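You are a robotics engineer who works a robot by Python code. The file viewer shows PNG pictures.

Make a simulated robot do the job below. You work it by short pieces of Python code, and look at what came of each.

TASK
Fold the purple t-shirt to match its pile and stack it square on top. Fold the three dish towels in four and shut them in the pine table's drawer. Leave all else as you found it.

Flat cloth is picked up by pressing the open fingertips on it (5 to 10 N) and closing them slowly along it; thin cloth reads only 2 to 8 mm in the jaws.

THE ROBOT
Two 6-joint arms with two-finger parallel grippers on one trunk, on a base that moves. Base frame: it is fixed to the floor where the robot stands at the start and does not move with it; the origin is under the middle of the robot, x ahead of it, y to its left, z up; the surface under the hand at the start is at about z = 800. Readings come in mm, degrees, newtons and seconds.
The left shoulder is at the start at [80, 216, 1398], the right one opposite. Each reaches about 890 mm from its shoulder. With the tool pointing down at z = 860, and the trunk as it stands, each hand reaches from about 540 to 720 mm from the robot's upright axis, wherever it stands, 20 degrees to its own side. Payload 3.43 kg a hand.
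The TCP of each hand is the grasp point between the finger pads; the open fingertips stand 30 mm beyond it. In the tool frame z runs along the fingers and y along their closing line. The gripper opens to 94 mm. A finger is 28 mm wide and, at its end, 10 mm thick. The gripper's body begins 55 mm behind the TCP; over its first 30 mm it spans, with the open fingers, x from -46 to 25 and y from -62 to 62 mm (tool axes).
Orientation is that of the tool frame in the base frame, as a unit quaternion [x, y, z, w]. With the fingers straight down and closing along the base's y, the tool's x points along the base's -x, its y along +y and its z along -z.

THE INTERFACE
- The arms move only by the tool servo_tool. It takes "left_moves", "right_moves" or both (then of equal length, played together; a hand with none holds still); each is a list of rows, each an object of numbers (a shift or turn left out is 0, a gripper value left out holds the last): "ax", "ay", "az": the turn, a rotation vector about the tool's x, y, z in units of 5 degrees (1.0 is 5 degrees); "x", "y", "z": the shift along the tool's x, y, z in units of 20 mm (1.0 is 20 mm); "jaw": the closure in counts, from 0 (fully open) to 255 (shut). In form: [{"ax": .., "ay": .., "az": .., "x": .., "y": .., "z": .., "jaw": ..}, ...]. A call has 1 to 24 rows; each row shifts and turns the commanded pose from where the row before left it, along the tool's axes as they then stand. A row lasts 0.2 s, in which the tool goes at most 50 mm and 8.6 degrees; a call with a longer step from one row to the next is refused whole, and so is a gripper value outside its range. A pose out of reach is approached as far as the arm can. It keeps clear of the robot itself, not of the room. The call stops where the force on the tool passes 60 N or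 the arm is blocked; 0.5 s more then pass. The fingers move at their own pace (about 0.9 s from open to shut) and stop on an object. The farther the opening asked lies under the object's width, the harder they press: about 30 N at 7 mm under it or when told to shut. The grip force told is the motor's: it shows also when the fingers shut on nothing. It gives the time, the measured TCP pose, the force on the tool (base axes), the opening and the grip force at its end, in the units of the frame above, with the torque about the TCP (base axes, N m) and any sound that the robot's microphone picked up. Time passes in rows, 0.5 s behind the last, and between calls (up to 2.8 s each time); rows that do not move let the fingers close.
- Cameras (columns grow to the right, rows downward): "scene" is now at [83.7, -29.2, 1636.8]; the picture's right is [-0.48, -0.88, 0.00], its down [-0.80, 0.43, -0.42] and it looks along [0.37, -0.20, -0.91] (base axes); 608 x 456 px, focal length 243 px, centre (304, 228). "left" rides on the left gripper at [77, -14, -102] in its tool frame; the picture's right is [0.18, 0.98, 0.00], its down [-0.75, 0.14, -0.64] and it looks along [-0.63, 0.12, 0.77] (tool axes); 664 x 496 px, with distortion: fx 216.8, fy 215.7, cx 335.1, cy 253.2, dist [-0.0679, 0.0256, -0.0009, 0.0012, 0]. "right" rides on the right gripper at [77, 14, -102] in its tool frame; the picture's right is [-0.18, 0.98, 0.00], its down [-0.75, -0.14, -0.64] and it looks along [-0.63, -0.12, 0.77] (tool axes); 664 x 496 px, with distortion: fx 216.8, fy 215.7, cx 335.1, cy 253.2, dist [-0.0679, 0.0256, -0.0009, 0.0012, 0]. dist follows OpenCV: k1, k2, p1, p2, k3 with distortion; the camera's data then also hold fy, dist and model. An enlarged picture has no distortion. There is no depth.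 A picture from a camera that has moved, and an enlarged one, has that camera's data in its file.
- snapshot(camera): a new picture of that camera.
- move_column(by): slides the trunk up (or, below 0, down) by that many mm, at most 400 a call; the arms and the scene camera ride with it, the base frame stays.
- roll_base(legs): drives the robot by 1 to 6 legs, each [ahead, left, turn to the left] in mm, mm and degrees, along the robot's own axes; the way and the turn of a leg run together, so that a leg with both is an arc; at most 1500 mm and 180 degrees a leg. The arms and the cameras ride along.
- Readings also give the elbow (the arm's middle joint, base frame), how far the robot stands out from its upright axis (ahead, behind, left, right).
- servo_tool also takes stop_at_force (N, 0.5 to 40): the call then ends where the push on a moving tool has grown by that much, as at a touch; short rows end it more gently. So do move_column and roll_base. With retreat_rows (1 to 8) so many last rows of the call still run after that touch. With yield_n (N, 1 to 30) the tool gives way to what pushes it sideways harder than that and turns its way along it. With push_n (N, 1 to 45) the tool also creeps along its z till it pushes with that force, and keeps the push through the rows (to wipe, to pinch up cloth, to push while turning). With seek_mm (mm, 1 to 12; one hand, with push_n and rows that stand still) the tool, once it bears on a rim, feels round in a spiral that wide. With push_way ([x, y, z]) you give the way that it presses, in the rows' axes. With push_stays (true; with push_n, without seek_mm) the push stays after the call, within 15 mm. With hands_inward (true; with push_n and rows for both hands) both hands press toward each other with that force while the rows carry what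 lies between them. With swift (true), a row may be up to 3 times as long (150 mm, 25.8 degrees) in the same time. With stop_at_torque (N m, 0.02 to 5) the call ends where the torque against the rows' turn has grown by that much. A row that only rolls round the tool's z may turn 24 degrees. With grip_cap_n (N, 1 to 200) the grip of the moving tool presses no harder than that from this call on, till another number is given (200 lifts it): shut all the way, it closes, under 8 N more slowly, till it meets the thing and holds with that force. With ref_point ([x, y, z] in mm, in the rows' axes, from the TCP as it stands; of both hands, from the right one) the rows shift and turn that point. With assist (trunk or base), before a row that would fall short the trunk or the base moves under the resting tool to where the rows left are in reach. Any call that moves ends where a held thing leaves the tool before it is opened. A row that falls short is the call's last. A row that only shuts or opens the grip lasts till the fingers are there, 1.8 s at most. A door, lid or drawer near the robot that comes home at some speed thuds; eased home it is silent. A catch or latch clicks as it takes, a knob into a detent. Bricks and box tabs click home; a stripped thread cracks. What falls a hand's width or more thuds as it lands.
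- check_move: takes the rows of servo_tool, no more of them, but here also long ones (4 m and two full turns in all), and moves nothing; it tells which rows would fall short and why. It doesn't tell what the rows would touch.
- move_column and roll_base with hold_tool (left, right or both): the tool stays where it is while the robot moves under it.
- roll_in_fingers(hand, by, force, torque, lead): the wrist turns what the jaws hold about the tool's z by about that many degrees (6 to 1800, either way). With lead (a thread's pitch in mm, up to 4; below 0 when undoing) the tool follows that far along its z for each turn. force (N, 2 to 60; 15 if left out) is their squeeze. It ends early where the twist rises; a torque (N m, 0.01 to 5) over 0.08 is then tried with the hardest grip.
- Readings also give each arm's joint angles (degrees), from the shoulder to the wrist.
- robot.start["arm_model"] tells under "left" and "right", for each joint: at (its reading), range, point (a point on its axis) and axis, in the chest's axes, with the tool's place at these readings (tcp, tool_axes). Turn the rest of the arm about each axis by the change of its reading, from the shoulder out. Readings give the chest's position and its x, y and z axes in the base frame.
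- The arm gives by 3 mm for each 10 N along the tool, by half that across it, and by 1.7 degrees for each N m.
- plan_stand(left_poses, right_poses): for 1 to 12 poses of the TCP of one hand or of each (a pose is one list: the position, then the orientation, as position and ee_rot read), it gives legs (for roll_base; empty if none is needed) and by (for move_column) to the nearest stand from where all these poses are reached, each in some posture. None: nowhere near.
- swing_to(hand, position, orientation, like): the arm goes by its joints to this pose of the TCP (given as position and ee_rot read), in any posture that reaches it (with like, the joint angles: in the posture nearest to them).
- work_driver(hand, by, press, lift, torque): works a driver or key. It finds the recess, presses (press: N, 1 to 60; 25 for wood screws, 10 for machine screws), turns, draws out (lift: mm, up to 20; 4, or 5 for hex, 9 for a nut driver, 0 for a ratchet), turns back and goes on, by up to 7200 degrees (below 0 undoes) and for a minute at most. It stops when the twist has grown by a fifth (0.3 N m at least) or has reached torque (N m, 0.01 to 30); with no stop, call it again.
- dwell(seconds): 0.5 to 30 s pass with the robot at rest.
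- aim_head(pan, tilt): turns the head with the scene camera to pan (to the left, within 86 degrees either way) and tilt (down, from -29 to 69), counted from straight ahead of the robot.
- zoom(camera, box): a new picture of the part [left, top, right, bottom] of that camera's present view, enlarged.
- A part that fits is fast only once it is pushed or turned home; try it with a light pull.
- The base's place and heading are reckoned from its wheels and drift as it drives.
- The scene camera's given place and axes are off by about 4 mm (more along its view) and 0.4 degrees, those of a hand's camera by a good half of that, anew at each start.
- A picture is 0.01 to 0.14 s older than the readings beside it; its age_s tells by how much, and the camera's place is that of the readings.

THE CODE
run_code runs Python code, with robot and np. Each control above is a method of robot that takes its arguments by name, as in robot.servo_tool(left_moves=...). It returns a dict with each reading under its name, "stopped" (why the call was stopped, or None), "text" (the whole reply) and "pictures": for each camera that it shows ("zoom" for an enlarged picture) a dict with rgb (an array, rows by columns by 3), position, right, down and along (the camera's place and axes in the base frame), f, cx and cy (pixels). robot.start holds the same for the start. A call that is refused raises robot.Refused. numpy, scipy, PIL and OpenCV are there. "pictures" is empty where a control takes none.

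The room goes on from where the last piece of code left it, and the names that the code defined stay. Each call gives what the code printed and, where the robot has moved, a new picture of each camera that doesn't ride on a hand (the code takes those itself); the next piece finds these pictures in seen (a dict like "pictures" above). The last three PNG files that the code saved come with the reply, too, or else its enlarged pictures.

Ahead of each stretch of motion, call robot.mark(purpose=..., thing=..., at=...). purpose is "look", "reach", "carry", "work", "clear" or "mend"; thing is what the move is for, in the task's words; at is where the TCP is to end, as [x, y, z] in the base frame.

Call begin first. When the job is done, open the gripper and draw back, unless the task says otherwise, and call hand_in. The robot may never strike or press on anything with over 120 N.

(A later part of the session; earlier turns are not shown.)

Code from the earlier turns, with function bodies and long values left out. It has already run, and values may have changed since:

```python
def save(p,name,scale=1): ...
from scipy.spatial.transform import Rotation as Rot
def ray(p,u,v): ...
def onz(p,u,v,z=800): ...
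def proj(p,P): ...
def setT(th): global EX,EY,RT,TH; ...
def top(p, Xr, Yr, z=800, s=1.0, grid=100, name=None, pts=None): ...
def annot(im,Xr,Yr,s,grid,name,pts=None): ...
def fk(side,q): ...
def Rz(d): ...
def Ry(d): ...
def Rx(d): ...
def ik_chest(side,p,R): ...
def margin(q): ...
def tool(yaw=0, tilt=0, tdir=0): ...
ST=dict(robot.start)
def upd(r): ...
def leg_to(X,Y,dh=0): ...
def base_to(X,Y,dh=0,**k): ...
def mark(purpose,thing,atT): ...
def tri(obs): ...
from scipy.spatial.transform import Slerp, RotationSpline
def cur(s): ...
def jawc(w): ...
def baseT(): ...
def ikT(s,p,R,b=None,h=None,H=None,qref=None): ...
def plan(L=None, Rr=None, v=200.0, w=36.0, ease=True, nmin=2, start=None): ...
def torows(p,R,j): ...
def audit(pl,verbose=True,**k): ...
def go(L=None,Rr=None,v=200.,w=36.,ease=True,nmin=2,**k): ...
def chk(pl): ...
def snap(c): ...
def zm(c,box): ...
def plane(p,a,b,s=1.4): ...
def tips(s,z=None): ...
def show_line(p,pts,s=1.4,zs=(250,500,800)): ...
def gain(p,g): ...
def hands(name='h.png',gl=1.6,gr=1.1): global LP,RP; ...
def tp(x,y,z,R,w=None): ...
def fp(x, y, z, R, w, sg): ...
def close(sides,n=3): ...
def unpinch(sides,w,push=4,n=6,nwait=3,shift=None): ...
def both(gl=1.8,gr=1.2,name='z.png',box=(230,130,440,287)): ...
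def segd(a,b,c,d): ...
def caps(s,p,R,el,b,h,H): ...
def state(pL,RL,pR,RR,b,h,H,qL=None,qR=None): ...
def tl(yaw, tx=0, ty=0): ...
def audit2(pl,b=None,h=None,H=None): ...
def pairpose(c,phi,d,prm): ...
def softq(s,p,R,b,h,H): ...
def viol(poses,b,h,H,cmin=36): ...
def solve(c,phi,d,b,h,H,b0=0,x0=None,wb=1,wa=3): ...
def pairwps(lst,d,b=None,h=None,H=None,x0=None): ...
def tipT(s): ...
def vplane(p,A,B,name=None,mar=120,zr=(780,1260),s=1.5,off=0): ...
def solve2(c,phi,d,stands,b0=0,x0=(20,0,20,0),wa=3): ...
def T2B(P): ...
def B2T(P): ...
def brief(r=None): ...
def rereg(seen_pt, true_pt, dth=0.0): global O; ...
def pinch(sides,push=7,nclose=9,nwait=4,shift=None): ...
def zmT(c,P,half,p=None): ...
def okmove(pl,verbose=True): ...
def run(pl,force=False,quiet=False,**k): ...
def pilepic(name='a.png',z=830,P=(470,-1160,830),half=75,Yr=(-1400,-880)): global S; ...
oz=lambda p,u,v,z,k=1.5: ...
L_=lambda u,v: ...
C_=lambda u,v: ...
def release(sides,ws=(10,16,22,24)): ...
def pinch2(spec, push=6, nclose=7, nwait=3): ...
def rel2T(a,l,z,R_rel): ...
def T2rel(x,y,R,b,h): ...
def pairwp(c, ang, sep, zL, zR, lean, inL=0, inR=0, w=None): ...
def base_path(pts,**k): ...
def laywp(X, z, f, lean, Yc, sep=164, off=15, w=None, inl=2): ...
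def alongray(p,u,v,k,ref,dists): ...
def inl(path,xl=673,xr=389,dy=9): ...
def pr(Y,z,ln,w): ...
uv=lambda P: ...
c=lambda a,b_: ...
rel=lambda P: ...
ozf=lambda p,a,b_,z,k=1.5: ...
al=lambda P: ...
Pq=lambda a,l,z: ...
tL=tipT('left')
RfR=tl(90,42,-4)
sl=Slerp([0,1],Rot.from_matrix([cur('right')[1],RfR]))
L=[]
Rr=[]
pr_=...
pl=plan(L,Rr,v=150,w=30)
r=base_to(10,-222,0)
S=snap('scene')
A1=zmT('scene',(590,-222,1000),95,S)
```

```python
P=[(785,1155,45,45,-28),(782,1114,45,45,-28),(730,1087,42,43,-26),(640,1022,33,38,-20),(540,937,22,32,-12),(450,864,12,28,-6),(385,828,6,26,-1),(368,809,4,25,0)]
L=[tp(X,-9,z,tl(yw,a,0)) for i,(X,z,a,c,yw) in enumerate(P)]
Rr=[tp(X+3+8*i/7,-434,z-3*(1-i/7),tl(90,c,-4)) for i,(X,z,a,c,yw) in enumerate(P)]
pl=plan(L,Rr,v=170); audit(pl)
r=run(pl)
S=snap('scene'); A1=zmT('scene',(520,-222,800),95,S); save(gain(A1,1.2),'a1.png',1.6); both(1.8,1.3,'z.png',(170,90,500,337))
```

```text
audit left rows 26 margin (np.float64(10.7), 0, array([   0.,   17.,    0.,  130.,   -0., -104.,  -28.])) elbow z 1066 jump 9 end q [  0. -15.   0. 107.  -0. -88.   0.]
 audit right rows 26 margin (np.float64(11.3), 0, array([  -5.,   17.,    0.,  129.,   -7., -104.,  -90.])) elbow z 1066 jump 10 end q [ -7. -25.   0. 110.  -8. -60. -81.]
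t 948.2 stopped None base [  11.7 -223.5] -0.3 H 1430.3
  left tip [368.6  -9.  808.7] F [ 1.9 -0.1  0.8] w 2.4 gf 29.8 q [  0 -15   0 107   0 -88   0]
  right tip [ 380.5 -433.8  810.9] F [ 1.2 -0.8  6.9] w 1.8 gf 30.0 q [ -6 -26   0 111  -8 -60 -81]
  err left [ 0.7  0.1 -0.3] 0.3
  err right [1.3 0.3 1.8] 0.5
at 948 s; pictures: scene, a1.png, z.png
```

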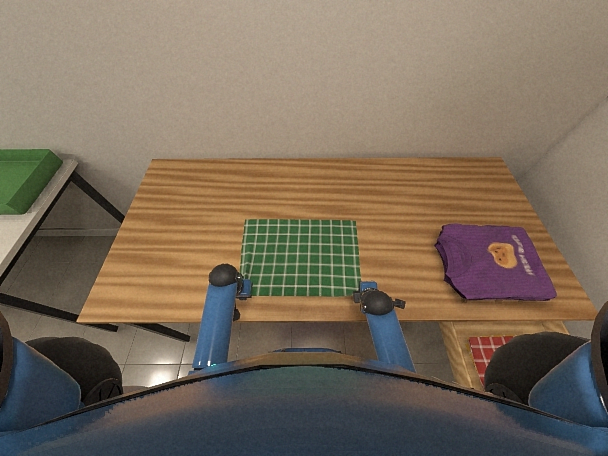

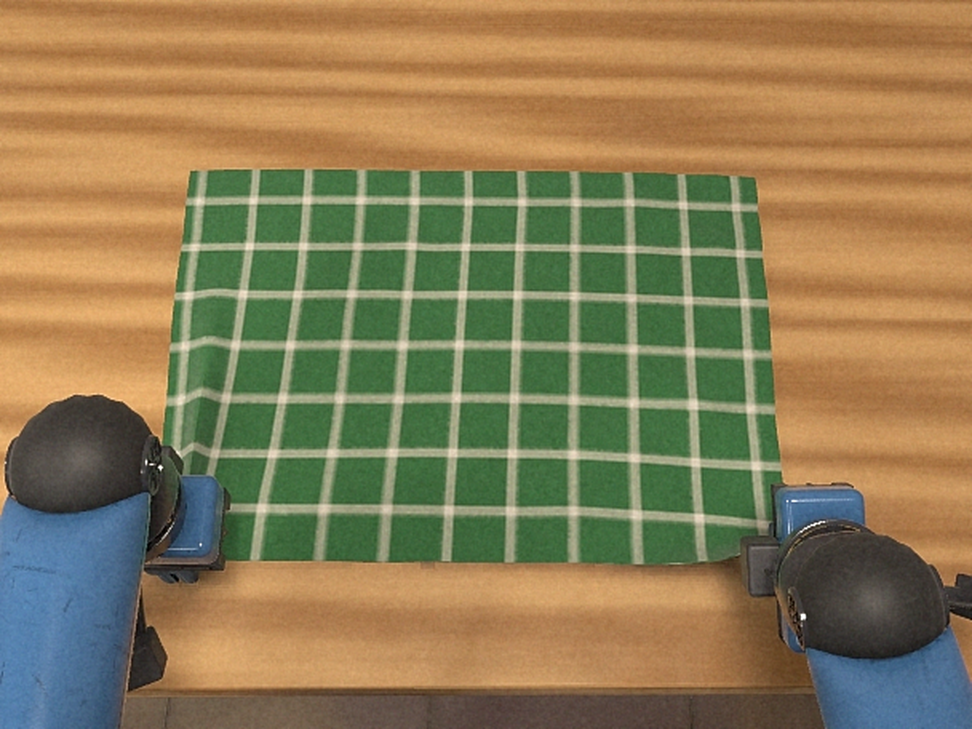

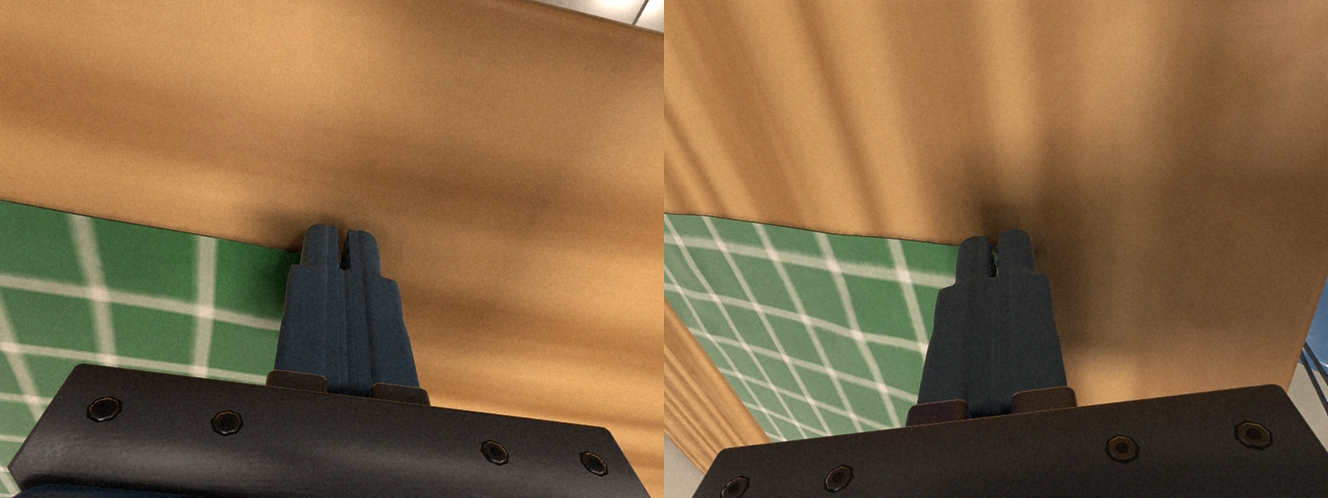

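```python
mark('clear','the green dish towel',[325,-436,900])
RLc=cur('left')[1]; RRc=cur('right')[1]
L=[tp(368,-6,807,RLc,14),tp(368,3,806,RLc,30),tp(368,38,806,RLc,36),tp(368,63,812,RLc,40),tp(375,65,870,tl(-12,3,0),45)]
Rr=[tp(378,-434,811,RRc,14),tp(370,-434,811,RRc,30),tp(340,-435,811,RRc,36),tp(322,-436,819,tl(90,22,-4),40),tp(325,-430,870,tl(80,15,-3),45)]
r=run(plan(L[:4],Rr[:4],v=45),quiet=True)
r=go(L[4:],Rr[4:],v=150)
S=snap('scene'); A1=zmT('scene',(520,-222,800),95,S); top(A1,(280,760),(-520,100),802,1.6,50,'t1.png'); both(1.8,1.3,'z.png',(170,90,500,337))
```

```text
t 952.8 stopped None base [  11.7 -223.5] -0.3 H 1430.2
  left tip [375.1  64.7 869.8] F [ 0.   1.  -0.3] w 45.1 gf 0.0 q [  15  -12    0  115    1 -100  -27]
  right tip [ 326.  -429.4  870. ] F [-0.6 -0.5  0.5] w 44.8 gf 0.1 q [ -8 -29   0 126  -6 -83 -72]
  err left [ 0.1 -0.2 -0.2] 0.3
  err right [1.1 0.8 0.1] 0.5
at 953 s; pictures: scene, t1.png, z.png
```

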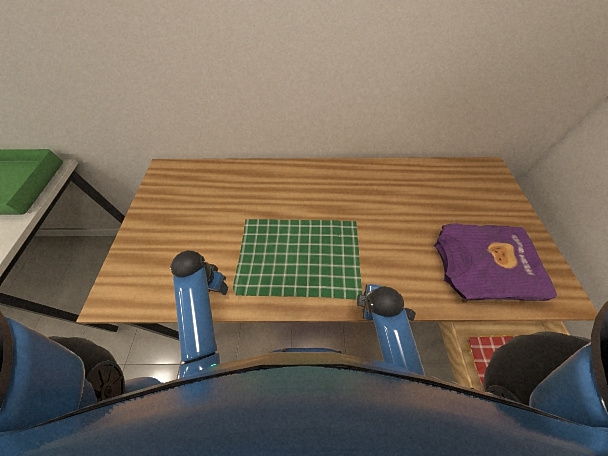

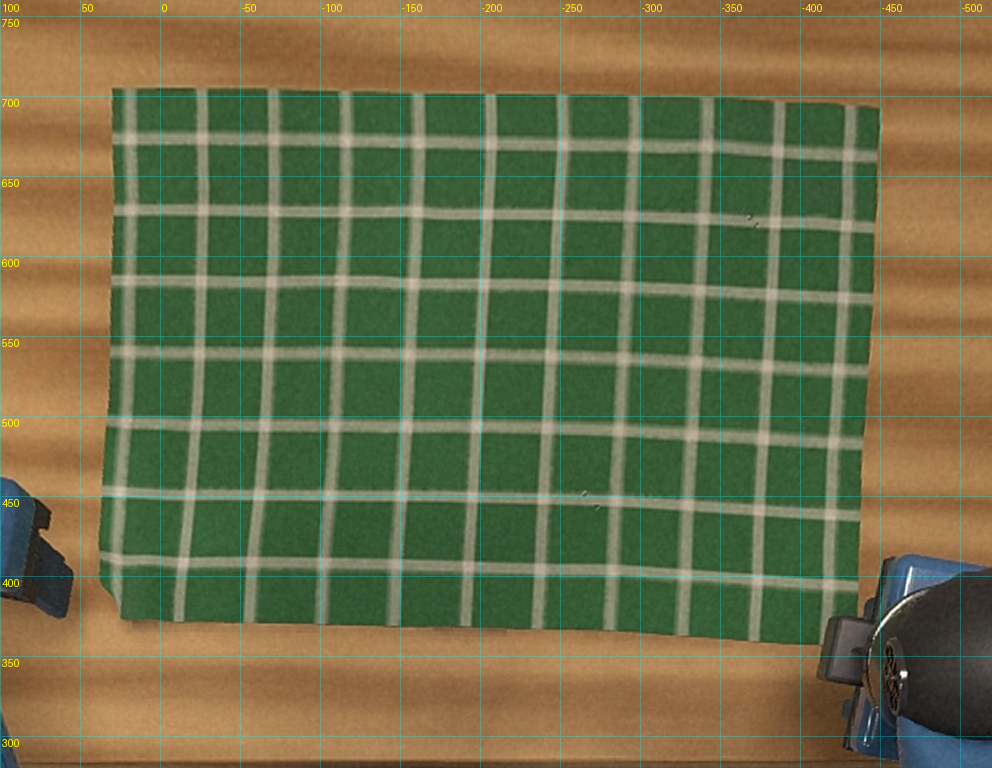

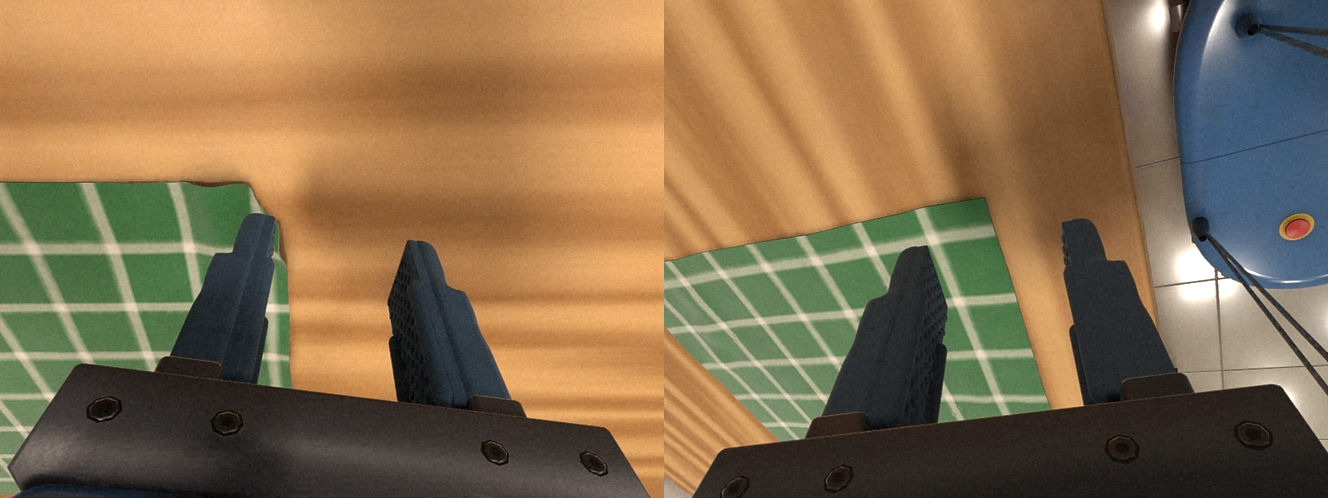

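```python
bY=np.array([78,-18.])
aL=T2rel(674,-209,tl(-180),bY,-29); aR=T2rel(394,-198,tl(0),bY,-29)
pL,RL=rel2T(aL[0],aL[1],870,aL[2]); pR,RR=rel2T(aR[0],aR[1],870,aR[2])
mark('reach','the green dish towel',[394,-198,830])
tL=tipT('left'); tR=tipT('right')
pl=plan([tp(*((tL+pL)/2+[0,15,5]),tl(-80,2,0),50),tp(*pL,RL,54)],[tp(*((tR+pR)/2),tl(55,7,-2),50),tp(*pR,RR,54)],v=220,w=42); audit(pl); audit2(pl)
r=run(pl,quiet=True)
r=base_to(78,-18,-29); brief(r)
S=snap('scene'); LP=snap('left'); RP=snap('right')
top(gain(LP,1.5),(480,760),(-500,80),802,1.6,50,'t1.png'); top(RP,(270,550),(-500,80),802,1.6,50,'t2.png')
```

```text
audit left rows 18 margin (np.float64(13.3), 5, array([   7.,   -2.,    0.,  106.,    1., -102.,  -56.])) elbow z 1066 jump 7 end q [ -10.   32.    0.   57.   -0.  -90. -141.]
 audit right rows 18 margin (np.float64(11.7), 18, array([ -37.,   -0.,    0.,  103.,    0., -103.,    8.])) elbow z 1066 jump 6 end q [ -37.   -0.    0.  103.    0. -103.    8.]
 clearance [315, 315, 315, 312, 300, 285, 269, 253, 237, 221, 204, 187, 170, 153, 136, 119, 103, 87, 80]
t 959.1 stopped None base [ 80.8 -15.2] -28.9 H 1430.2
  left tip [ 673.3 -203.8  868.3] F [ 1.8 -0.2 -0.7] w 54.2 gf 0.0 q [ -10   32    0   57    0  -90 -141]
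  right tip [ 392.2 -192.9  870.5] F [ 0.2 -2.6  1. ] w 53.5 gf 0.0 q [ -37   -1    0  104    0 -103    7]
at 959 s; pictures: scene, t1.png, t2.png
```

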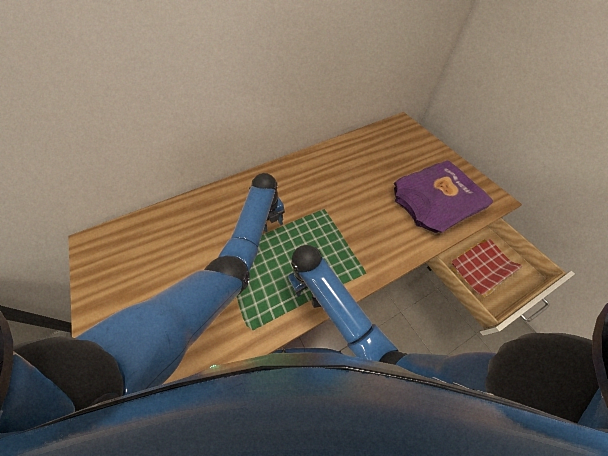

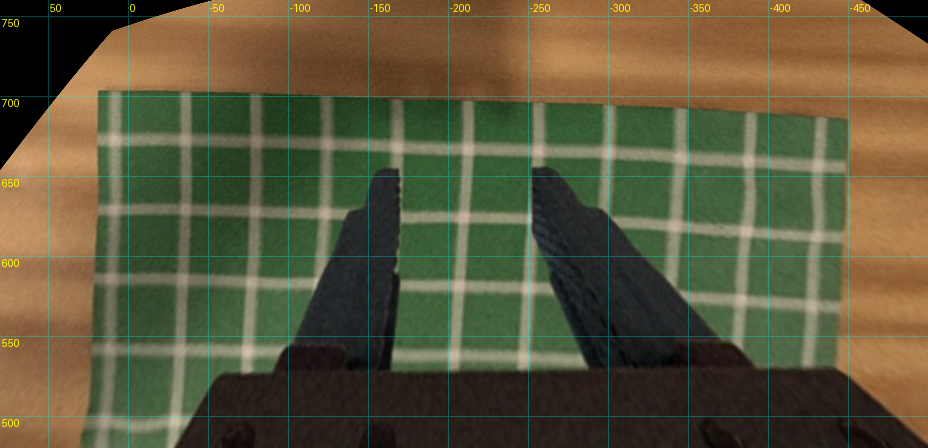

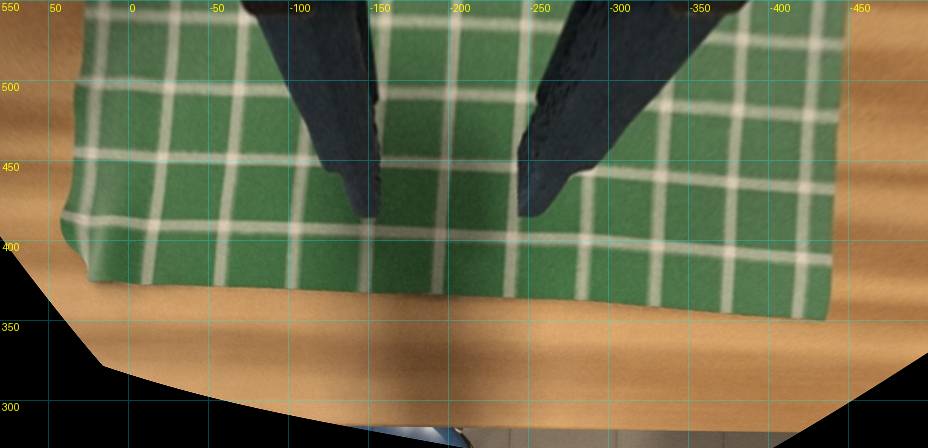

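```python
RL=tl(-183.5); RR=tl(-3.5)
r=go([tp(672,-214,835,RL,54),tp(672,-214,805,RL,54)],[tp(392,-198,835,RR,54),tp(392,-198,805,RR,54)],v=130,quiet=True)
r=pinch(['left','right'],push=7,nclose=9,nwait=3)
if min(ST['left_grip_width'],ST['right_grip_width'])>1:
    path=[(-228,875,0,0,2),(-305,965,9,3,10),(-405,1030,19,8,15),(-445,1042,24,10,15),(-440,1015,24,8,12),(-395,995,24,6,9),(-325,950,24,3,5),(-260,885,25,0,2),(-210,830,26,0,0),(-187,811,27,0,0)]
    L,Rr=inl(path,672,391,14)
    mark('work','the green dish towel',Rr[-1][0])
    r=go(L[:4],Rr[:4],v=150)
S=snap('scene'); save(gain(zmT('scene',(530,-445,930),80,S),1.3),'z2.png',1.5); both(1.8,1.3,'z.png',(150,50,520,327))
```

```text
t 964.7 stopped None base [ 80.9 -15.4] -28.9 H 1430.2
  left tip [ 672.3 -216.4  801.4] F [ 2.3 -1.2  7.6] w 2.4 gf 30.0 q [ -11   39    0   32    0  -71 -143]
  right tip [ 391.2 -198.7  801.4] F [-0.5 -1.1  7.1] w 2.4 gf 29.8 q [-36  -1   0  92   0 -91  10]
t 968.6 stopped None base [ 80.8 -15.4] -28.9 H 1430.2
  left tip [ 674.6 -448.7 1036.4] F [-0.4 -0.4 -0.1] w 2.4 gf 30.0 q [ -23   50    0   50    7  -76 -128]
  right tip [ 391.5 -441.9 1038.8] F [2.2 0.6 0.4] w 2.4 gf 29.8 q [  -9    1    0  130  -18 -107  -28]
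  err left [ 2.7  0.9 -5.6] 0.5
  err right [ 0.7 -1.5 -3.1] 0.4
at 970 s; pictures: scene, z2.png, z.png
```

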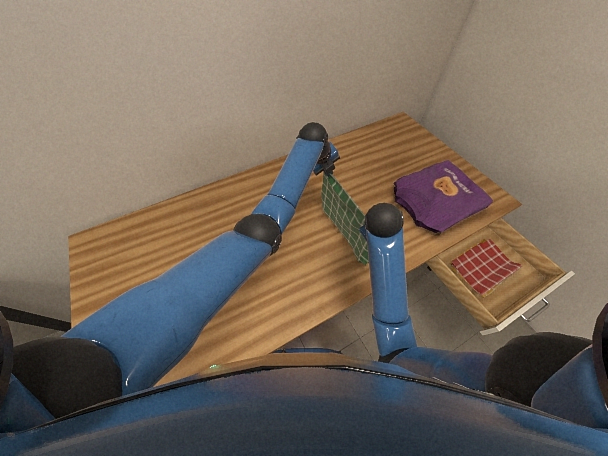

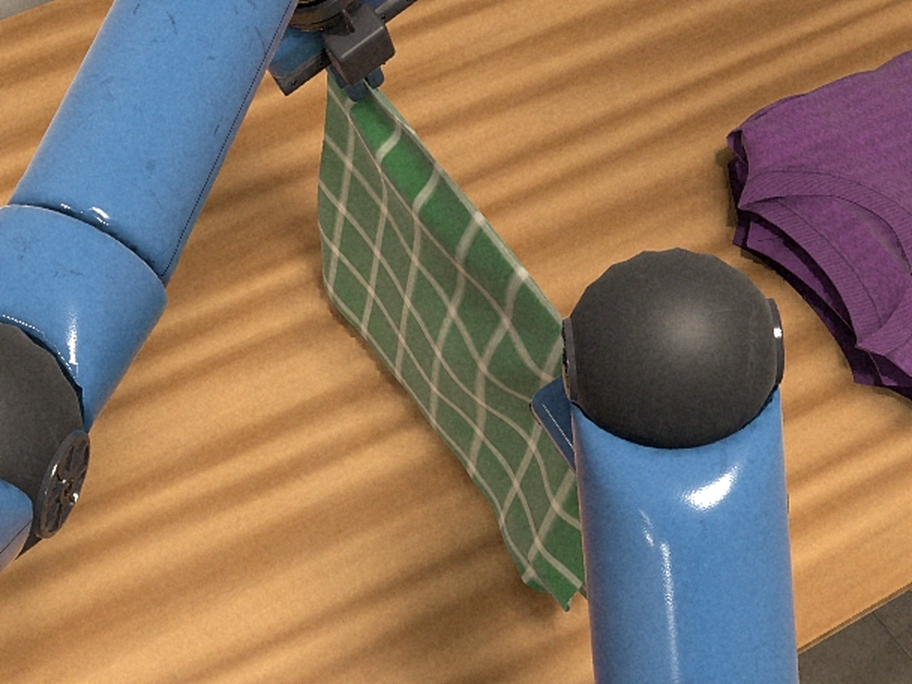

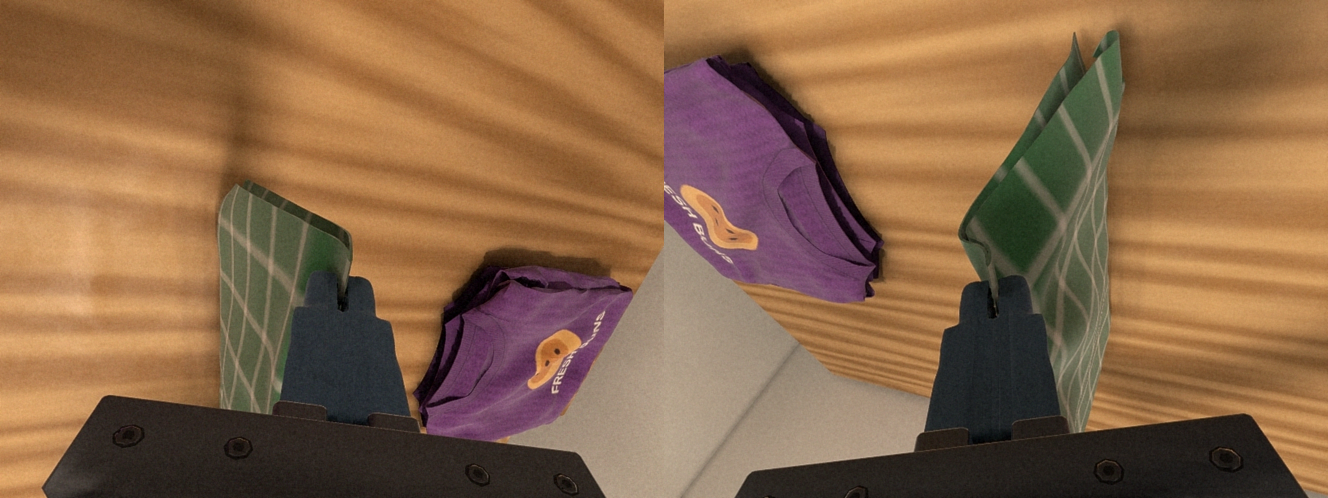

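```python
r=go(L[4:],Rr[4:],v=140)
S=snap('scene'); A1=zmT('scene',(530,-300,800),80,S); save(gain(A1,1.2),'z2.png',1.5); both(1.8,1.3,'z.png',(130,90,540,397))
```

```text
t 974.1 stopped None base [ 80.8 -15.4] -28.9 H 1430.2
  left tip [ 671.5 -187.1  810.9] F [ 0.7 -1.2  0.7] w 2.4 gf 29.4 q [   2   21    0   61   25  -70 -159]
  right tip [ 389.3 -186.9  810.8] F [1.9 1.5 2.5] w 2.4 gf 30.5 q [-54   4   0  83 -24 -99  23]
  err left [-0.5 -0.2 -0. ] 0.2
  err right [-1.8 -0.  -0.1] 0.3
at 974 s; pictures: scene, z2.png, z.png
```

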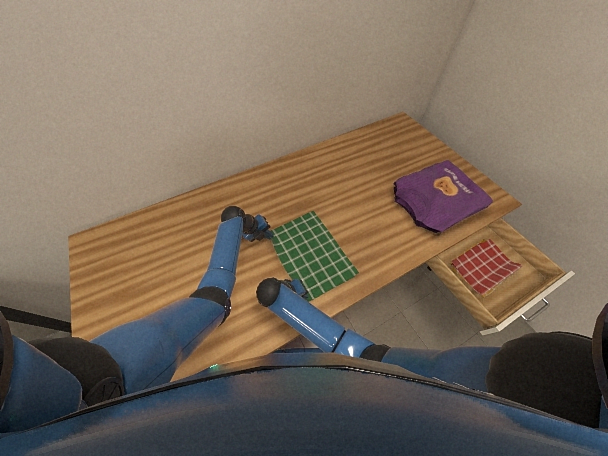

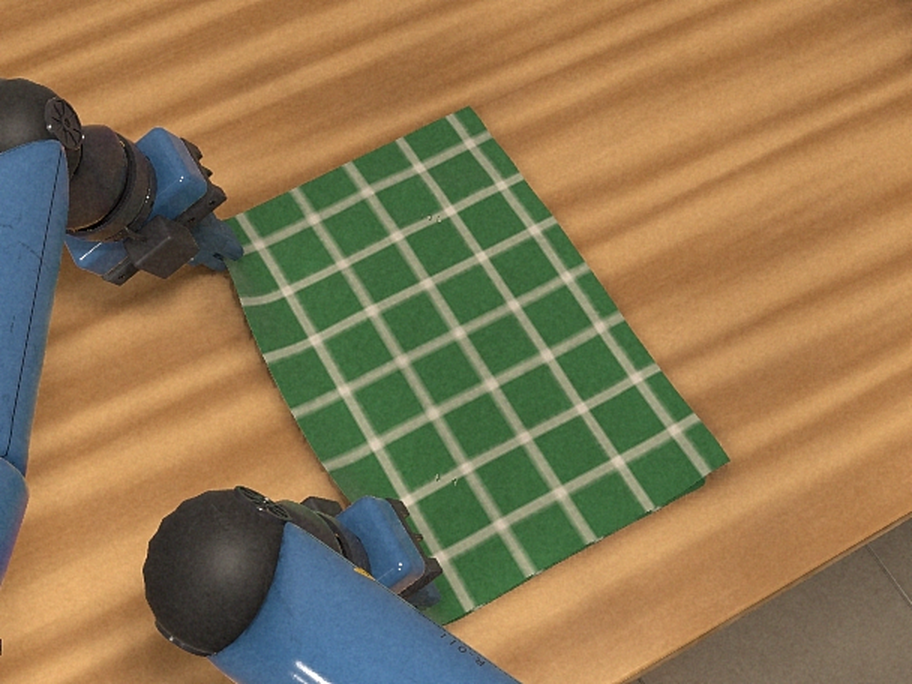

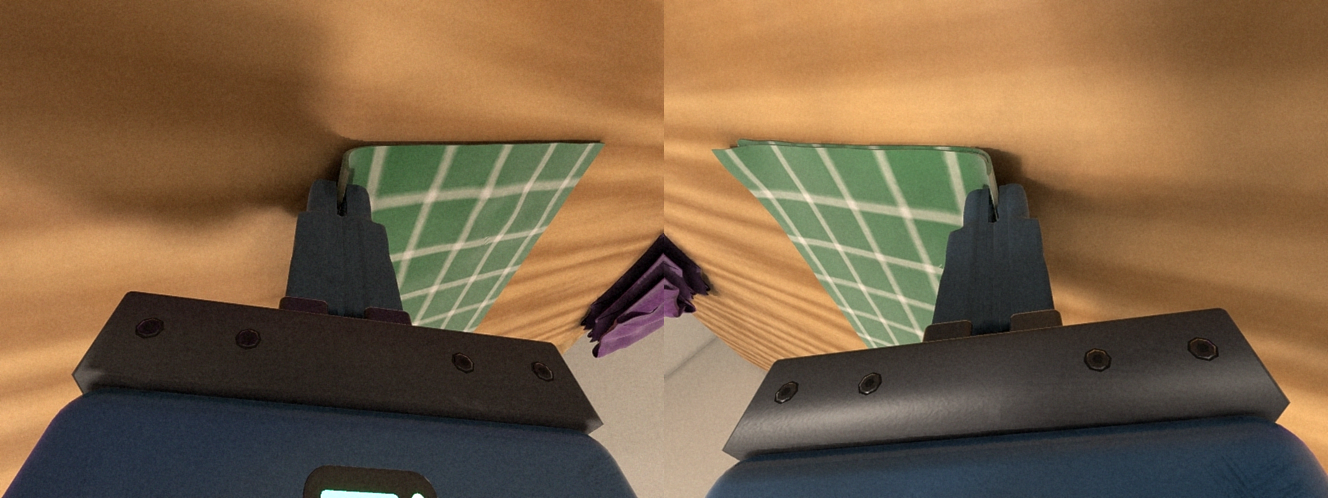

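```python
mark('clear','the green dish towel',[390,-140,840])
def pr(Y,z,ln,w): return tp(672,Y,z,tl(-180,0,-ln),w),tp(390,Y,z,tl(0,0,-ln),w)
W=[pr(-185,811,24,14),pr(-178,810,16,26),pr(-155,808,8,30),pr(-140,810,4,30)]
run(plan([w[0] for w in W],[w[1] for w in W],v=45,w=20),quiet=True)
mark('reach','the green dish towel',[533,-370,830])
L=[];Rr=[]
for f,z in ((0.05,845),(0.35,880),(0.7,885),(1,875)):
    c=np.array([532,-140])+np.array([0,-144])*f; sep=282+(175-282)*f
    l,r_=pairwp(c,90*f,sep,z,z,0,0,0,30+(90-30)*f); L.append(l); Rr.append(r_)
pl=plan(L,Rr,v=180,w=40); audit2(pl); r=run(pl)
LP=snap('left'); RP=snap('right')
a=top(gain(LP,1.5),(330,730),(-300,-110),803,2); b_=top(RP,(330,730),(-460,-300),803,2)
annot(np.hstack([a,b_]),(330,730),(-460,-110),2,50,'t1.png',None)
save(gain(zmT('right',(470,-405,802),110,RP),1.4),'z.png',1.5)
```

```text
clearance [68, 72, 86, 104, 121, 134, 137, 129, 120, 111, 103, 94, 84, 79]
t 979.6 stopped None base [ 80.8 -15.4] -28.9 H 1430.2
  left tip [ 532.2 -195.8  875.2] F [ 2.1  1.  -0.5] w 90.6 gf 0.0 q [ -21   13    0   88    0 -101  -40]
  right tip [ 531.7 -371.7  874.4] F [-0.3 -1.1 -0.3] w 90.6 gf 0.1 q [ -14   25    0   71    0  -96 -105]
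  err left [0.2 0.6 0.2] 0.3
  err right [-0.2 -0.  -0.6] 0.4
at 980 s; pictures: scene, t1.png, z.png
```

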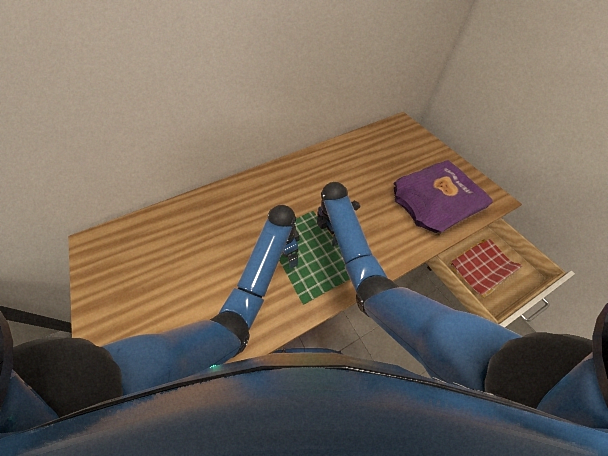

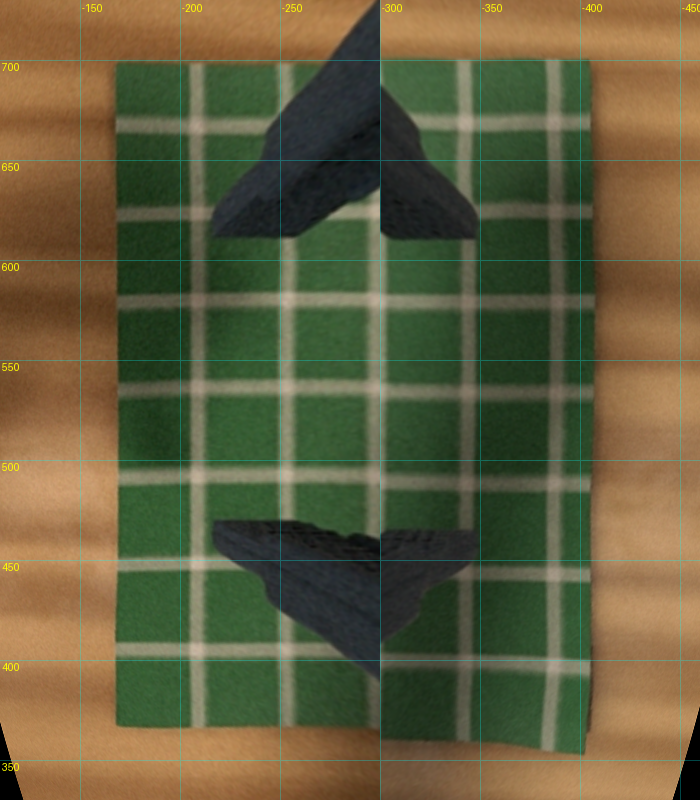

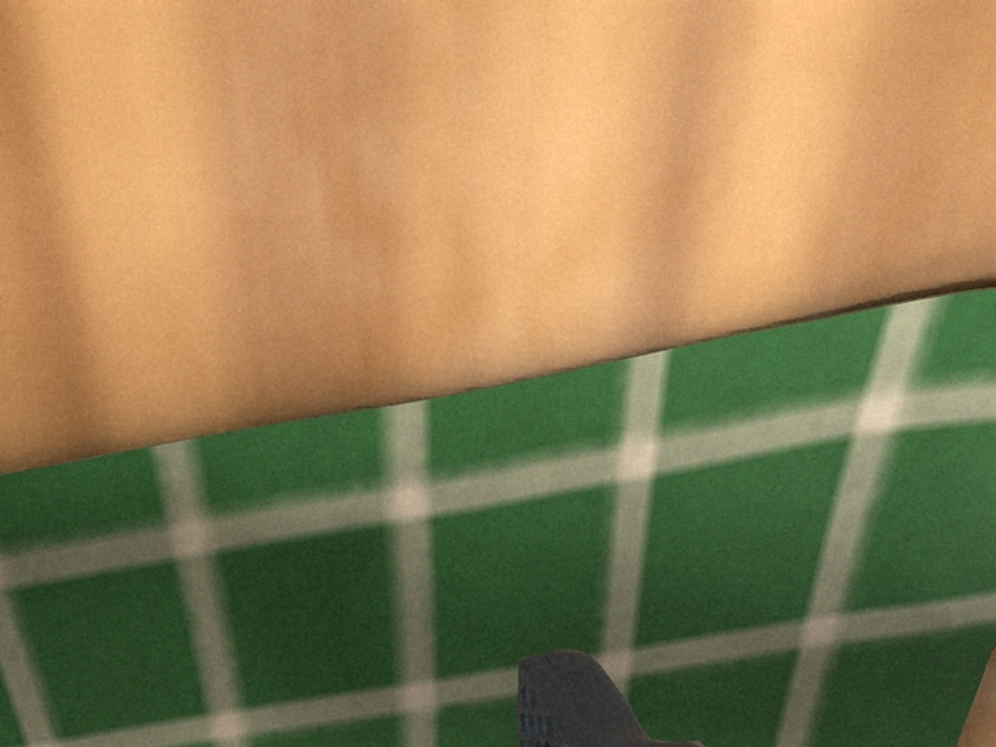

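```python
RL=tl(-90); RR=tl(90)
r=go([tp(533,-198,835,RL,90),tp(533,-198,806,RL,90)],[tp(531,-370,835,RR,94),tp(531,-370,806,RR,94)],v=130,quiet=True)
r=pinch(['left','right'],push=9,nclose=16,nwait=3)
LP=snap('left'); RP=snap('right'); both(1.8,1.3,'z.png',(230,120,450,285))
a=top(gain(LP,1.5),(330,730),(-300,-110),803,2); b_=top(RP,(330,730),(-460,-300),803,2)
annot(np.hstack([a,b_]),(330,730),(-460,-110),2,50,'t1.png',None)
```

```text
t 991.2 stopped None base [ 80.8 -15.3] -28.9 H 1430.2
  left tip [ 532.8 -199.3  802. ] F [ 0.5 -0.4  8.8] w 8.0 gf 24.0 q [-21  14   0  74   0 -87 -40]
  right tip [ 532.7 -369.5  802.3] F [ 0.1  0.3 10.6] w 7.3 gf 7.6 q [ -14   27    0   53    0  -80 -104]
at 991 s; pictures: scene, z.png, t1.png
```

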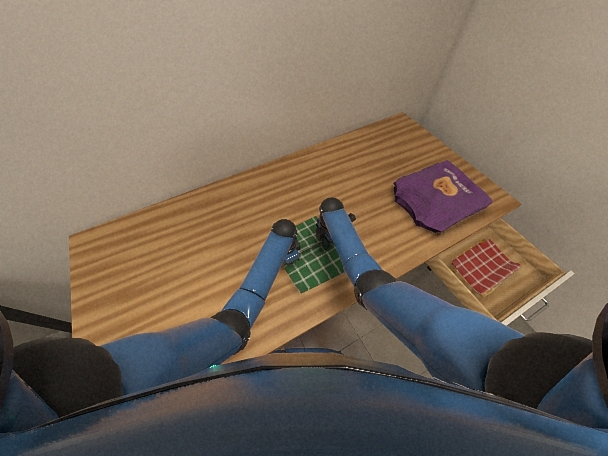

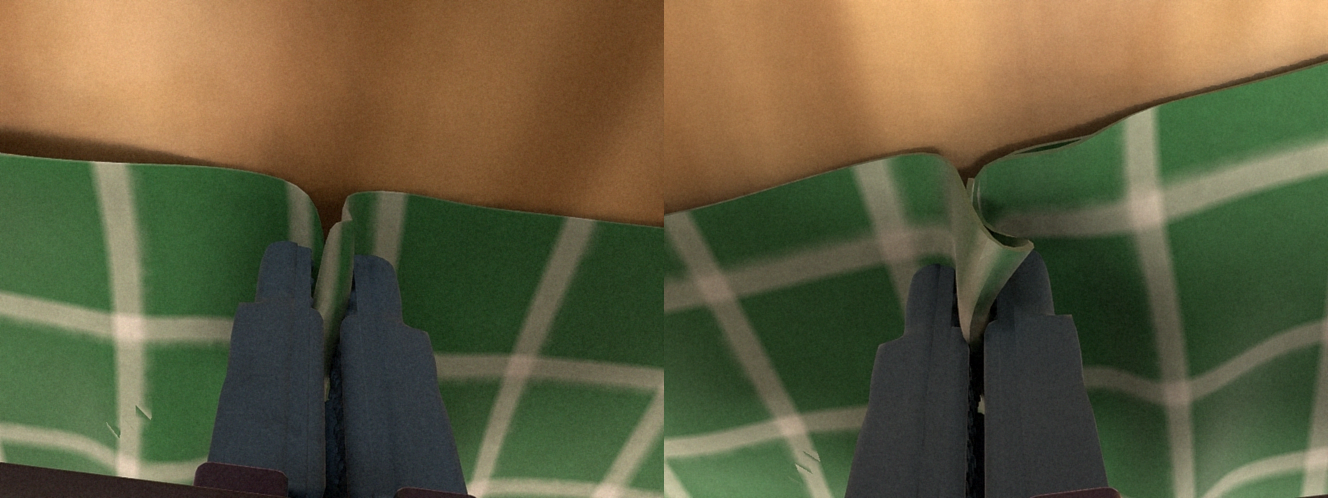

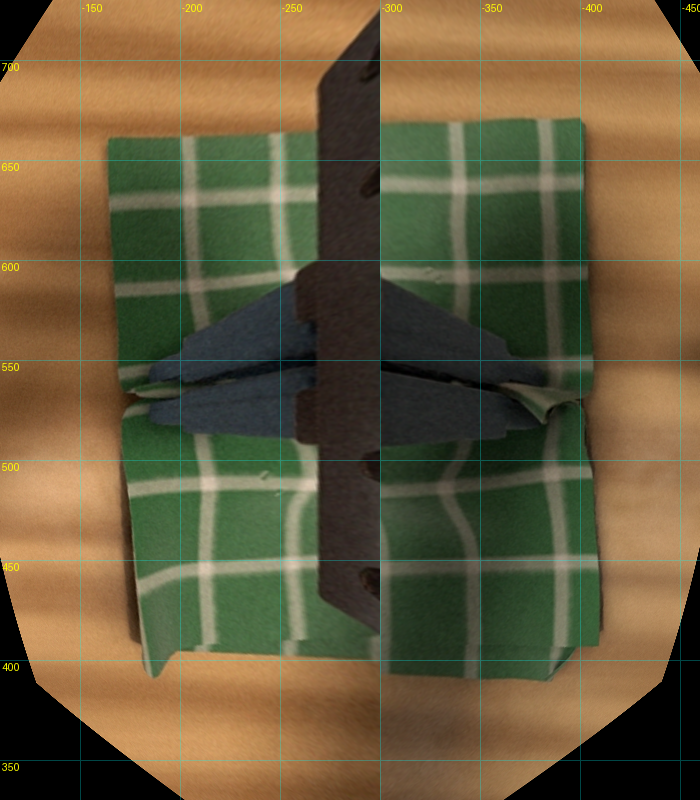

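```python
b,h=baseT(); c0=np.array([532.7,-284.4]); c1=b+(Rz(h)@np.array([500,0,0.]))[:2]
W=[pairwp(c0,90,171,865,865,3),pairwp(c0,90,171,940,940,12),pairwp((c0+c1)/2,90+h/2,171,968,968,18,-1,1),pairwp(c1,90+h,171,975,975,22,-2,2)]
mark('work','the green dish towel',W[-1][1][0])
pl=plan([w[0] for w in W],[w[1] for w in W],v=120,w=25); audit(pl)
r=run(pl)
S=snap('scene'); save(gain(zmT('scene',(c1[0],c1[1],900),60,S),1.4),'z2.png',1.5); both(1.9,1.4,'z.png',(200,110,470,312))
```

```text
audit left rows 13 margin (np.float64(9.2), 7, array([ -27.,    9.,    0.,  106.,  -11., -106.,  -42.])) elbow z 1071 jump 6 end q [-20.   3.   0. 116.  -6. -98. -72.]
 audit right rows 13 margin (np.float64(15.6), 8, array([-14.,  14.,   0., 101.,   2., -99., -97.])) elbow z 1071 jump 7 end q [-20.   3.   0. 116.  -6. -98. -72.]
t 994.4 stopped None base [ 80.8 -15.4] -28.9 H 1430.2
  left tip [ 560.6 -182.   970.1] F [-1.8 -1.5 -1.3] w 6.3 gf 19.6 q [-20   4   0 114  -6 -97 -72]
  right tip [ 476.1 -333.2  970.9] F [1.3 0.1 0. ] w 6.6 gf 5.2 q [-20   3   0 115  -5 -97 -72]
  err left [ 0.9 -0.  -4.8] 0.4
  err right [-1.2 -1.5 -4.1] 0.5
at 996 s; pictures: scene, z2.png, z.png
```

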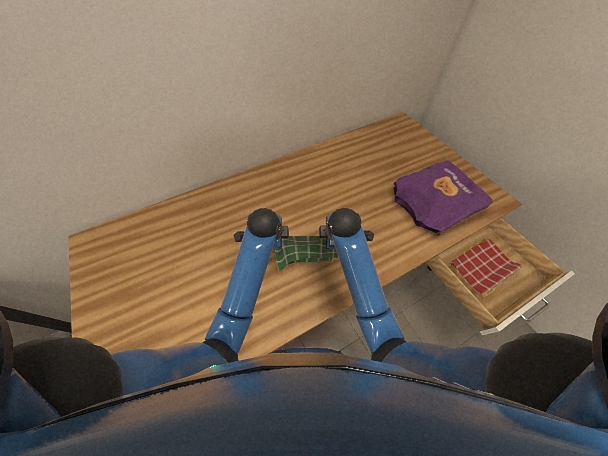

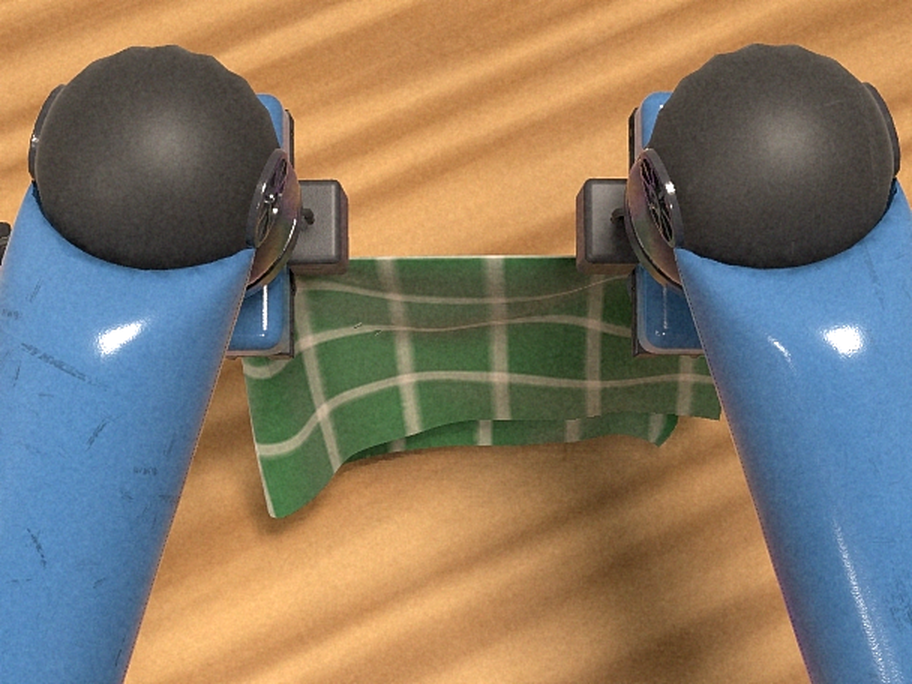

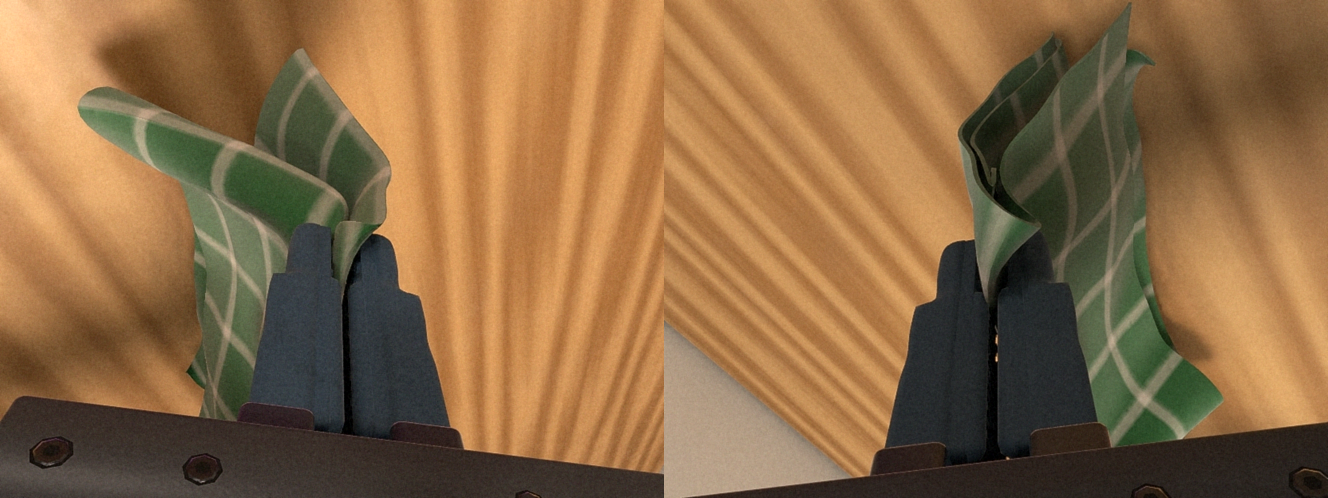

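```python
mark('carry','the green dish towel',[180,-1040,995])
r=base_path([(-315,-430,0),(-315,-940,0)]); brief(r)
S=snap('scene'); Zs=zmT('scene',(170,-945,850),130,S); save(Zs,'z2.png',1.5)
LP=snap('left'); RP=snap('right'); save(gain(LP,1.8),'l.png',1.5); save(gain(RP,1.3),'r.png',1.5)
```

```text
t 1003.2 stopped None base [-322.6 -916.6] -0.6 H 1430.2
  left tip [ 183.6 -838.4  970. ] F [ 0.5  0.2 -1.7] w 6.3 gf 18.7 q [-20   4   0 114  -6 -97 -72]
  right tip [  181.5 -1011.3   970.9] F [ 0.6 -1.4  0. ] w 6.6 gf 5.3 q [-20   4   0 115  -5 -97 -72]
at 1003 s; pictures: scene, z2.png, l.png, r.png
```

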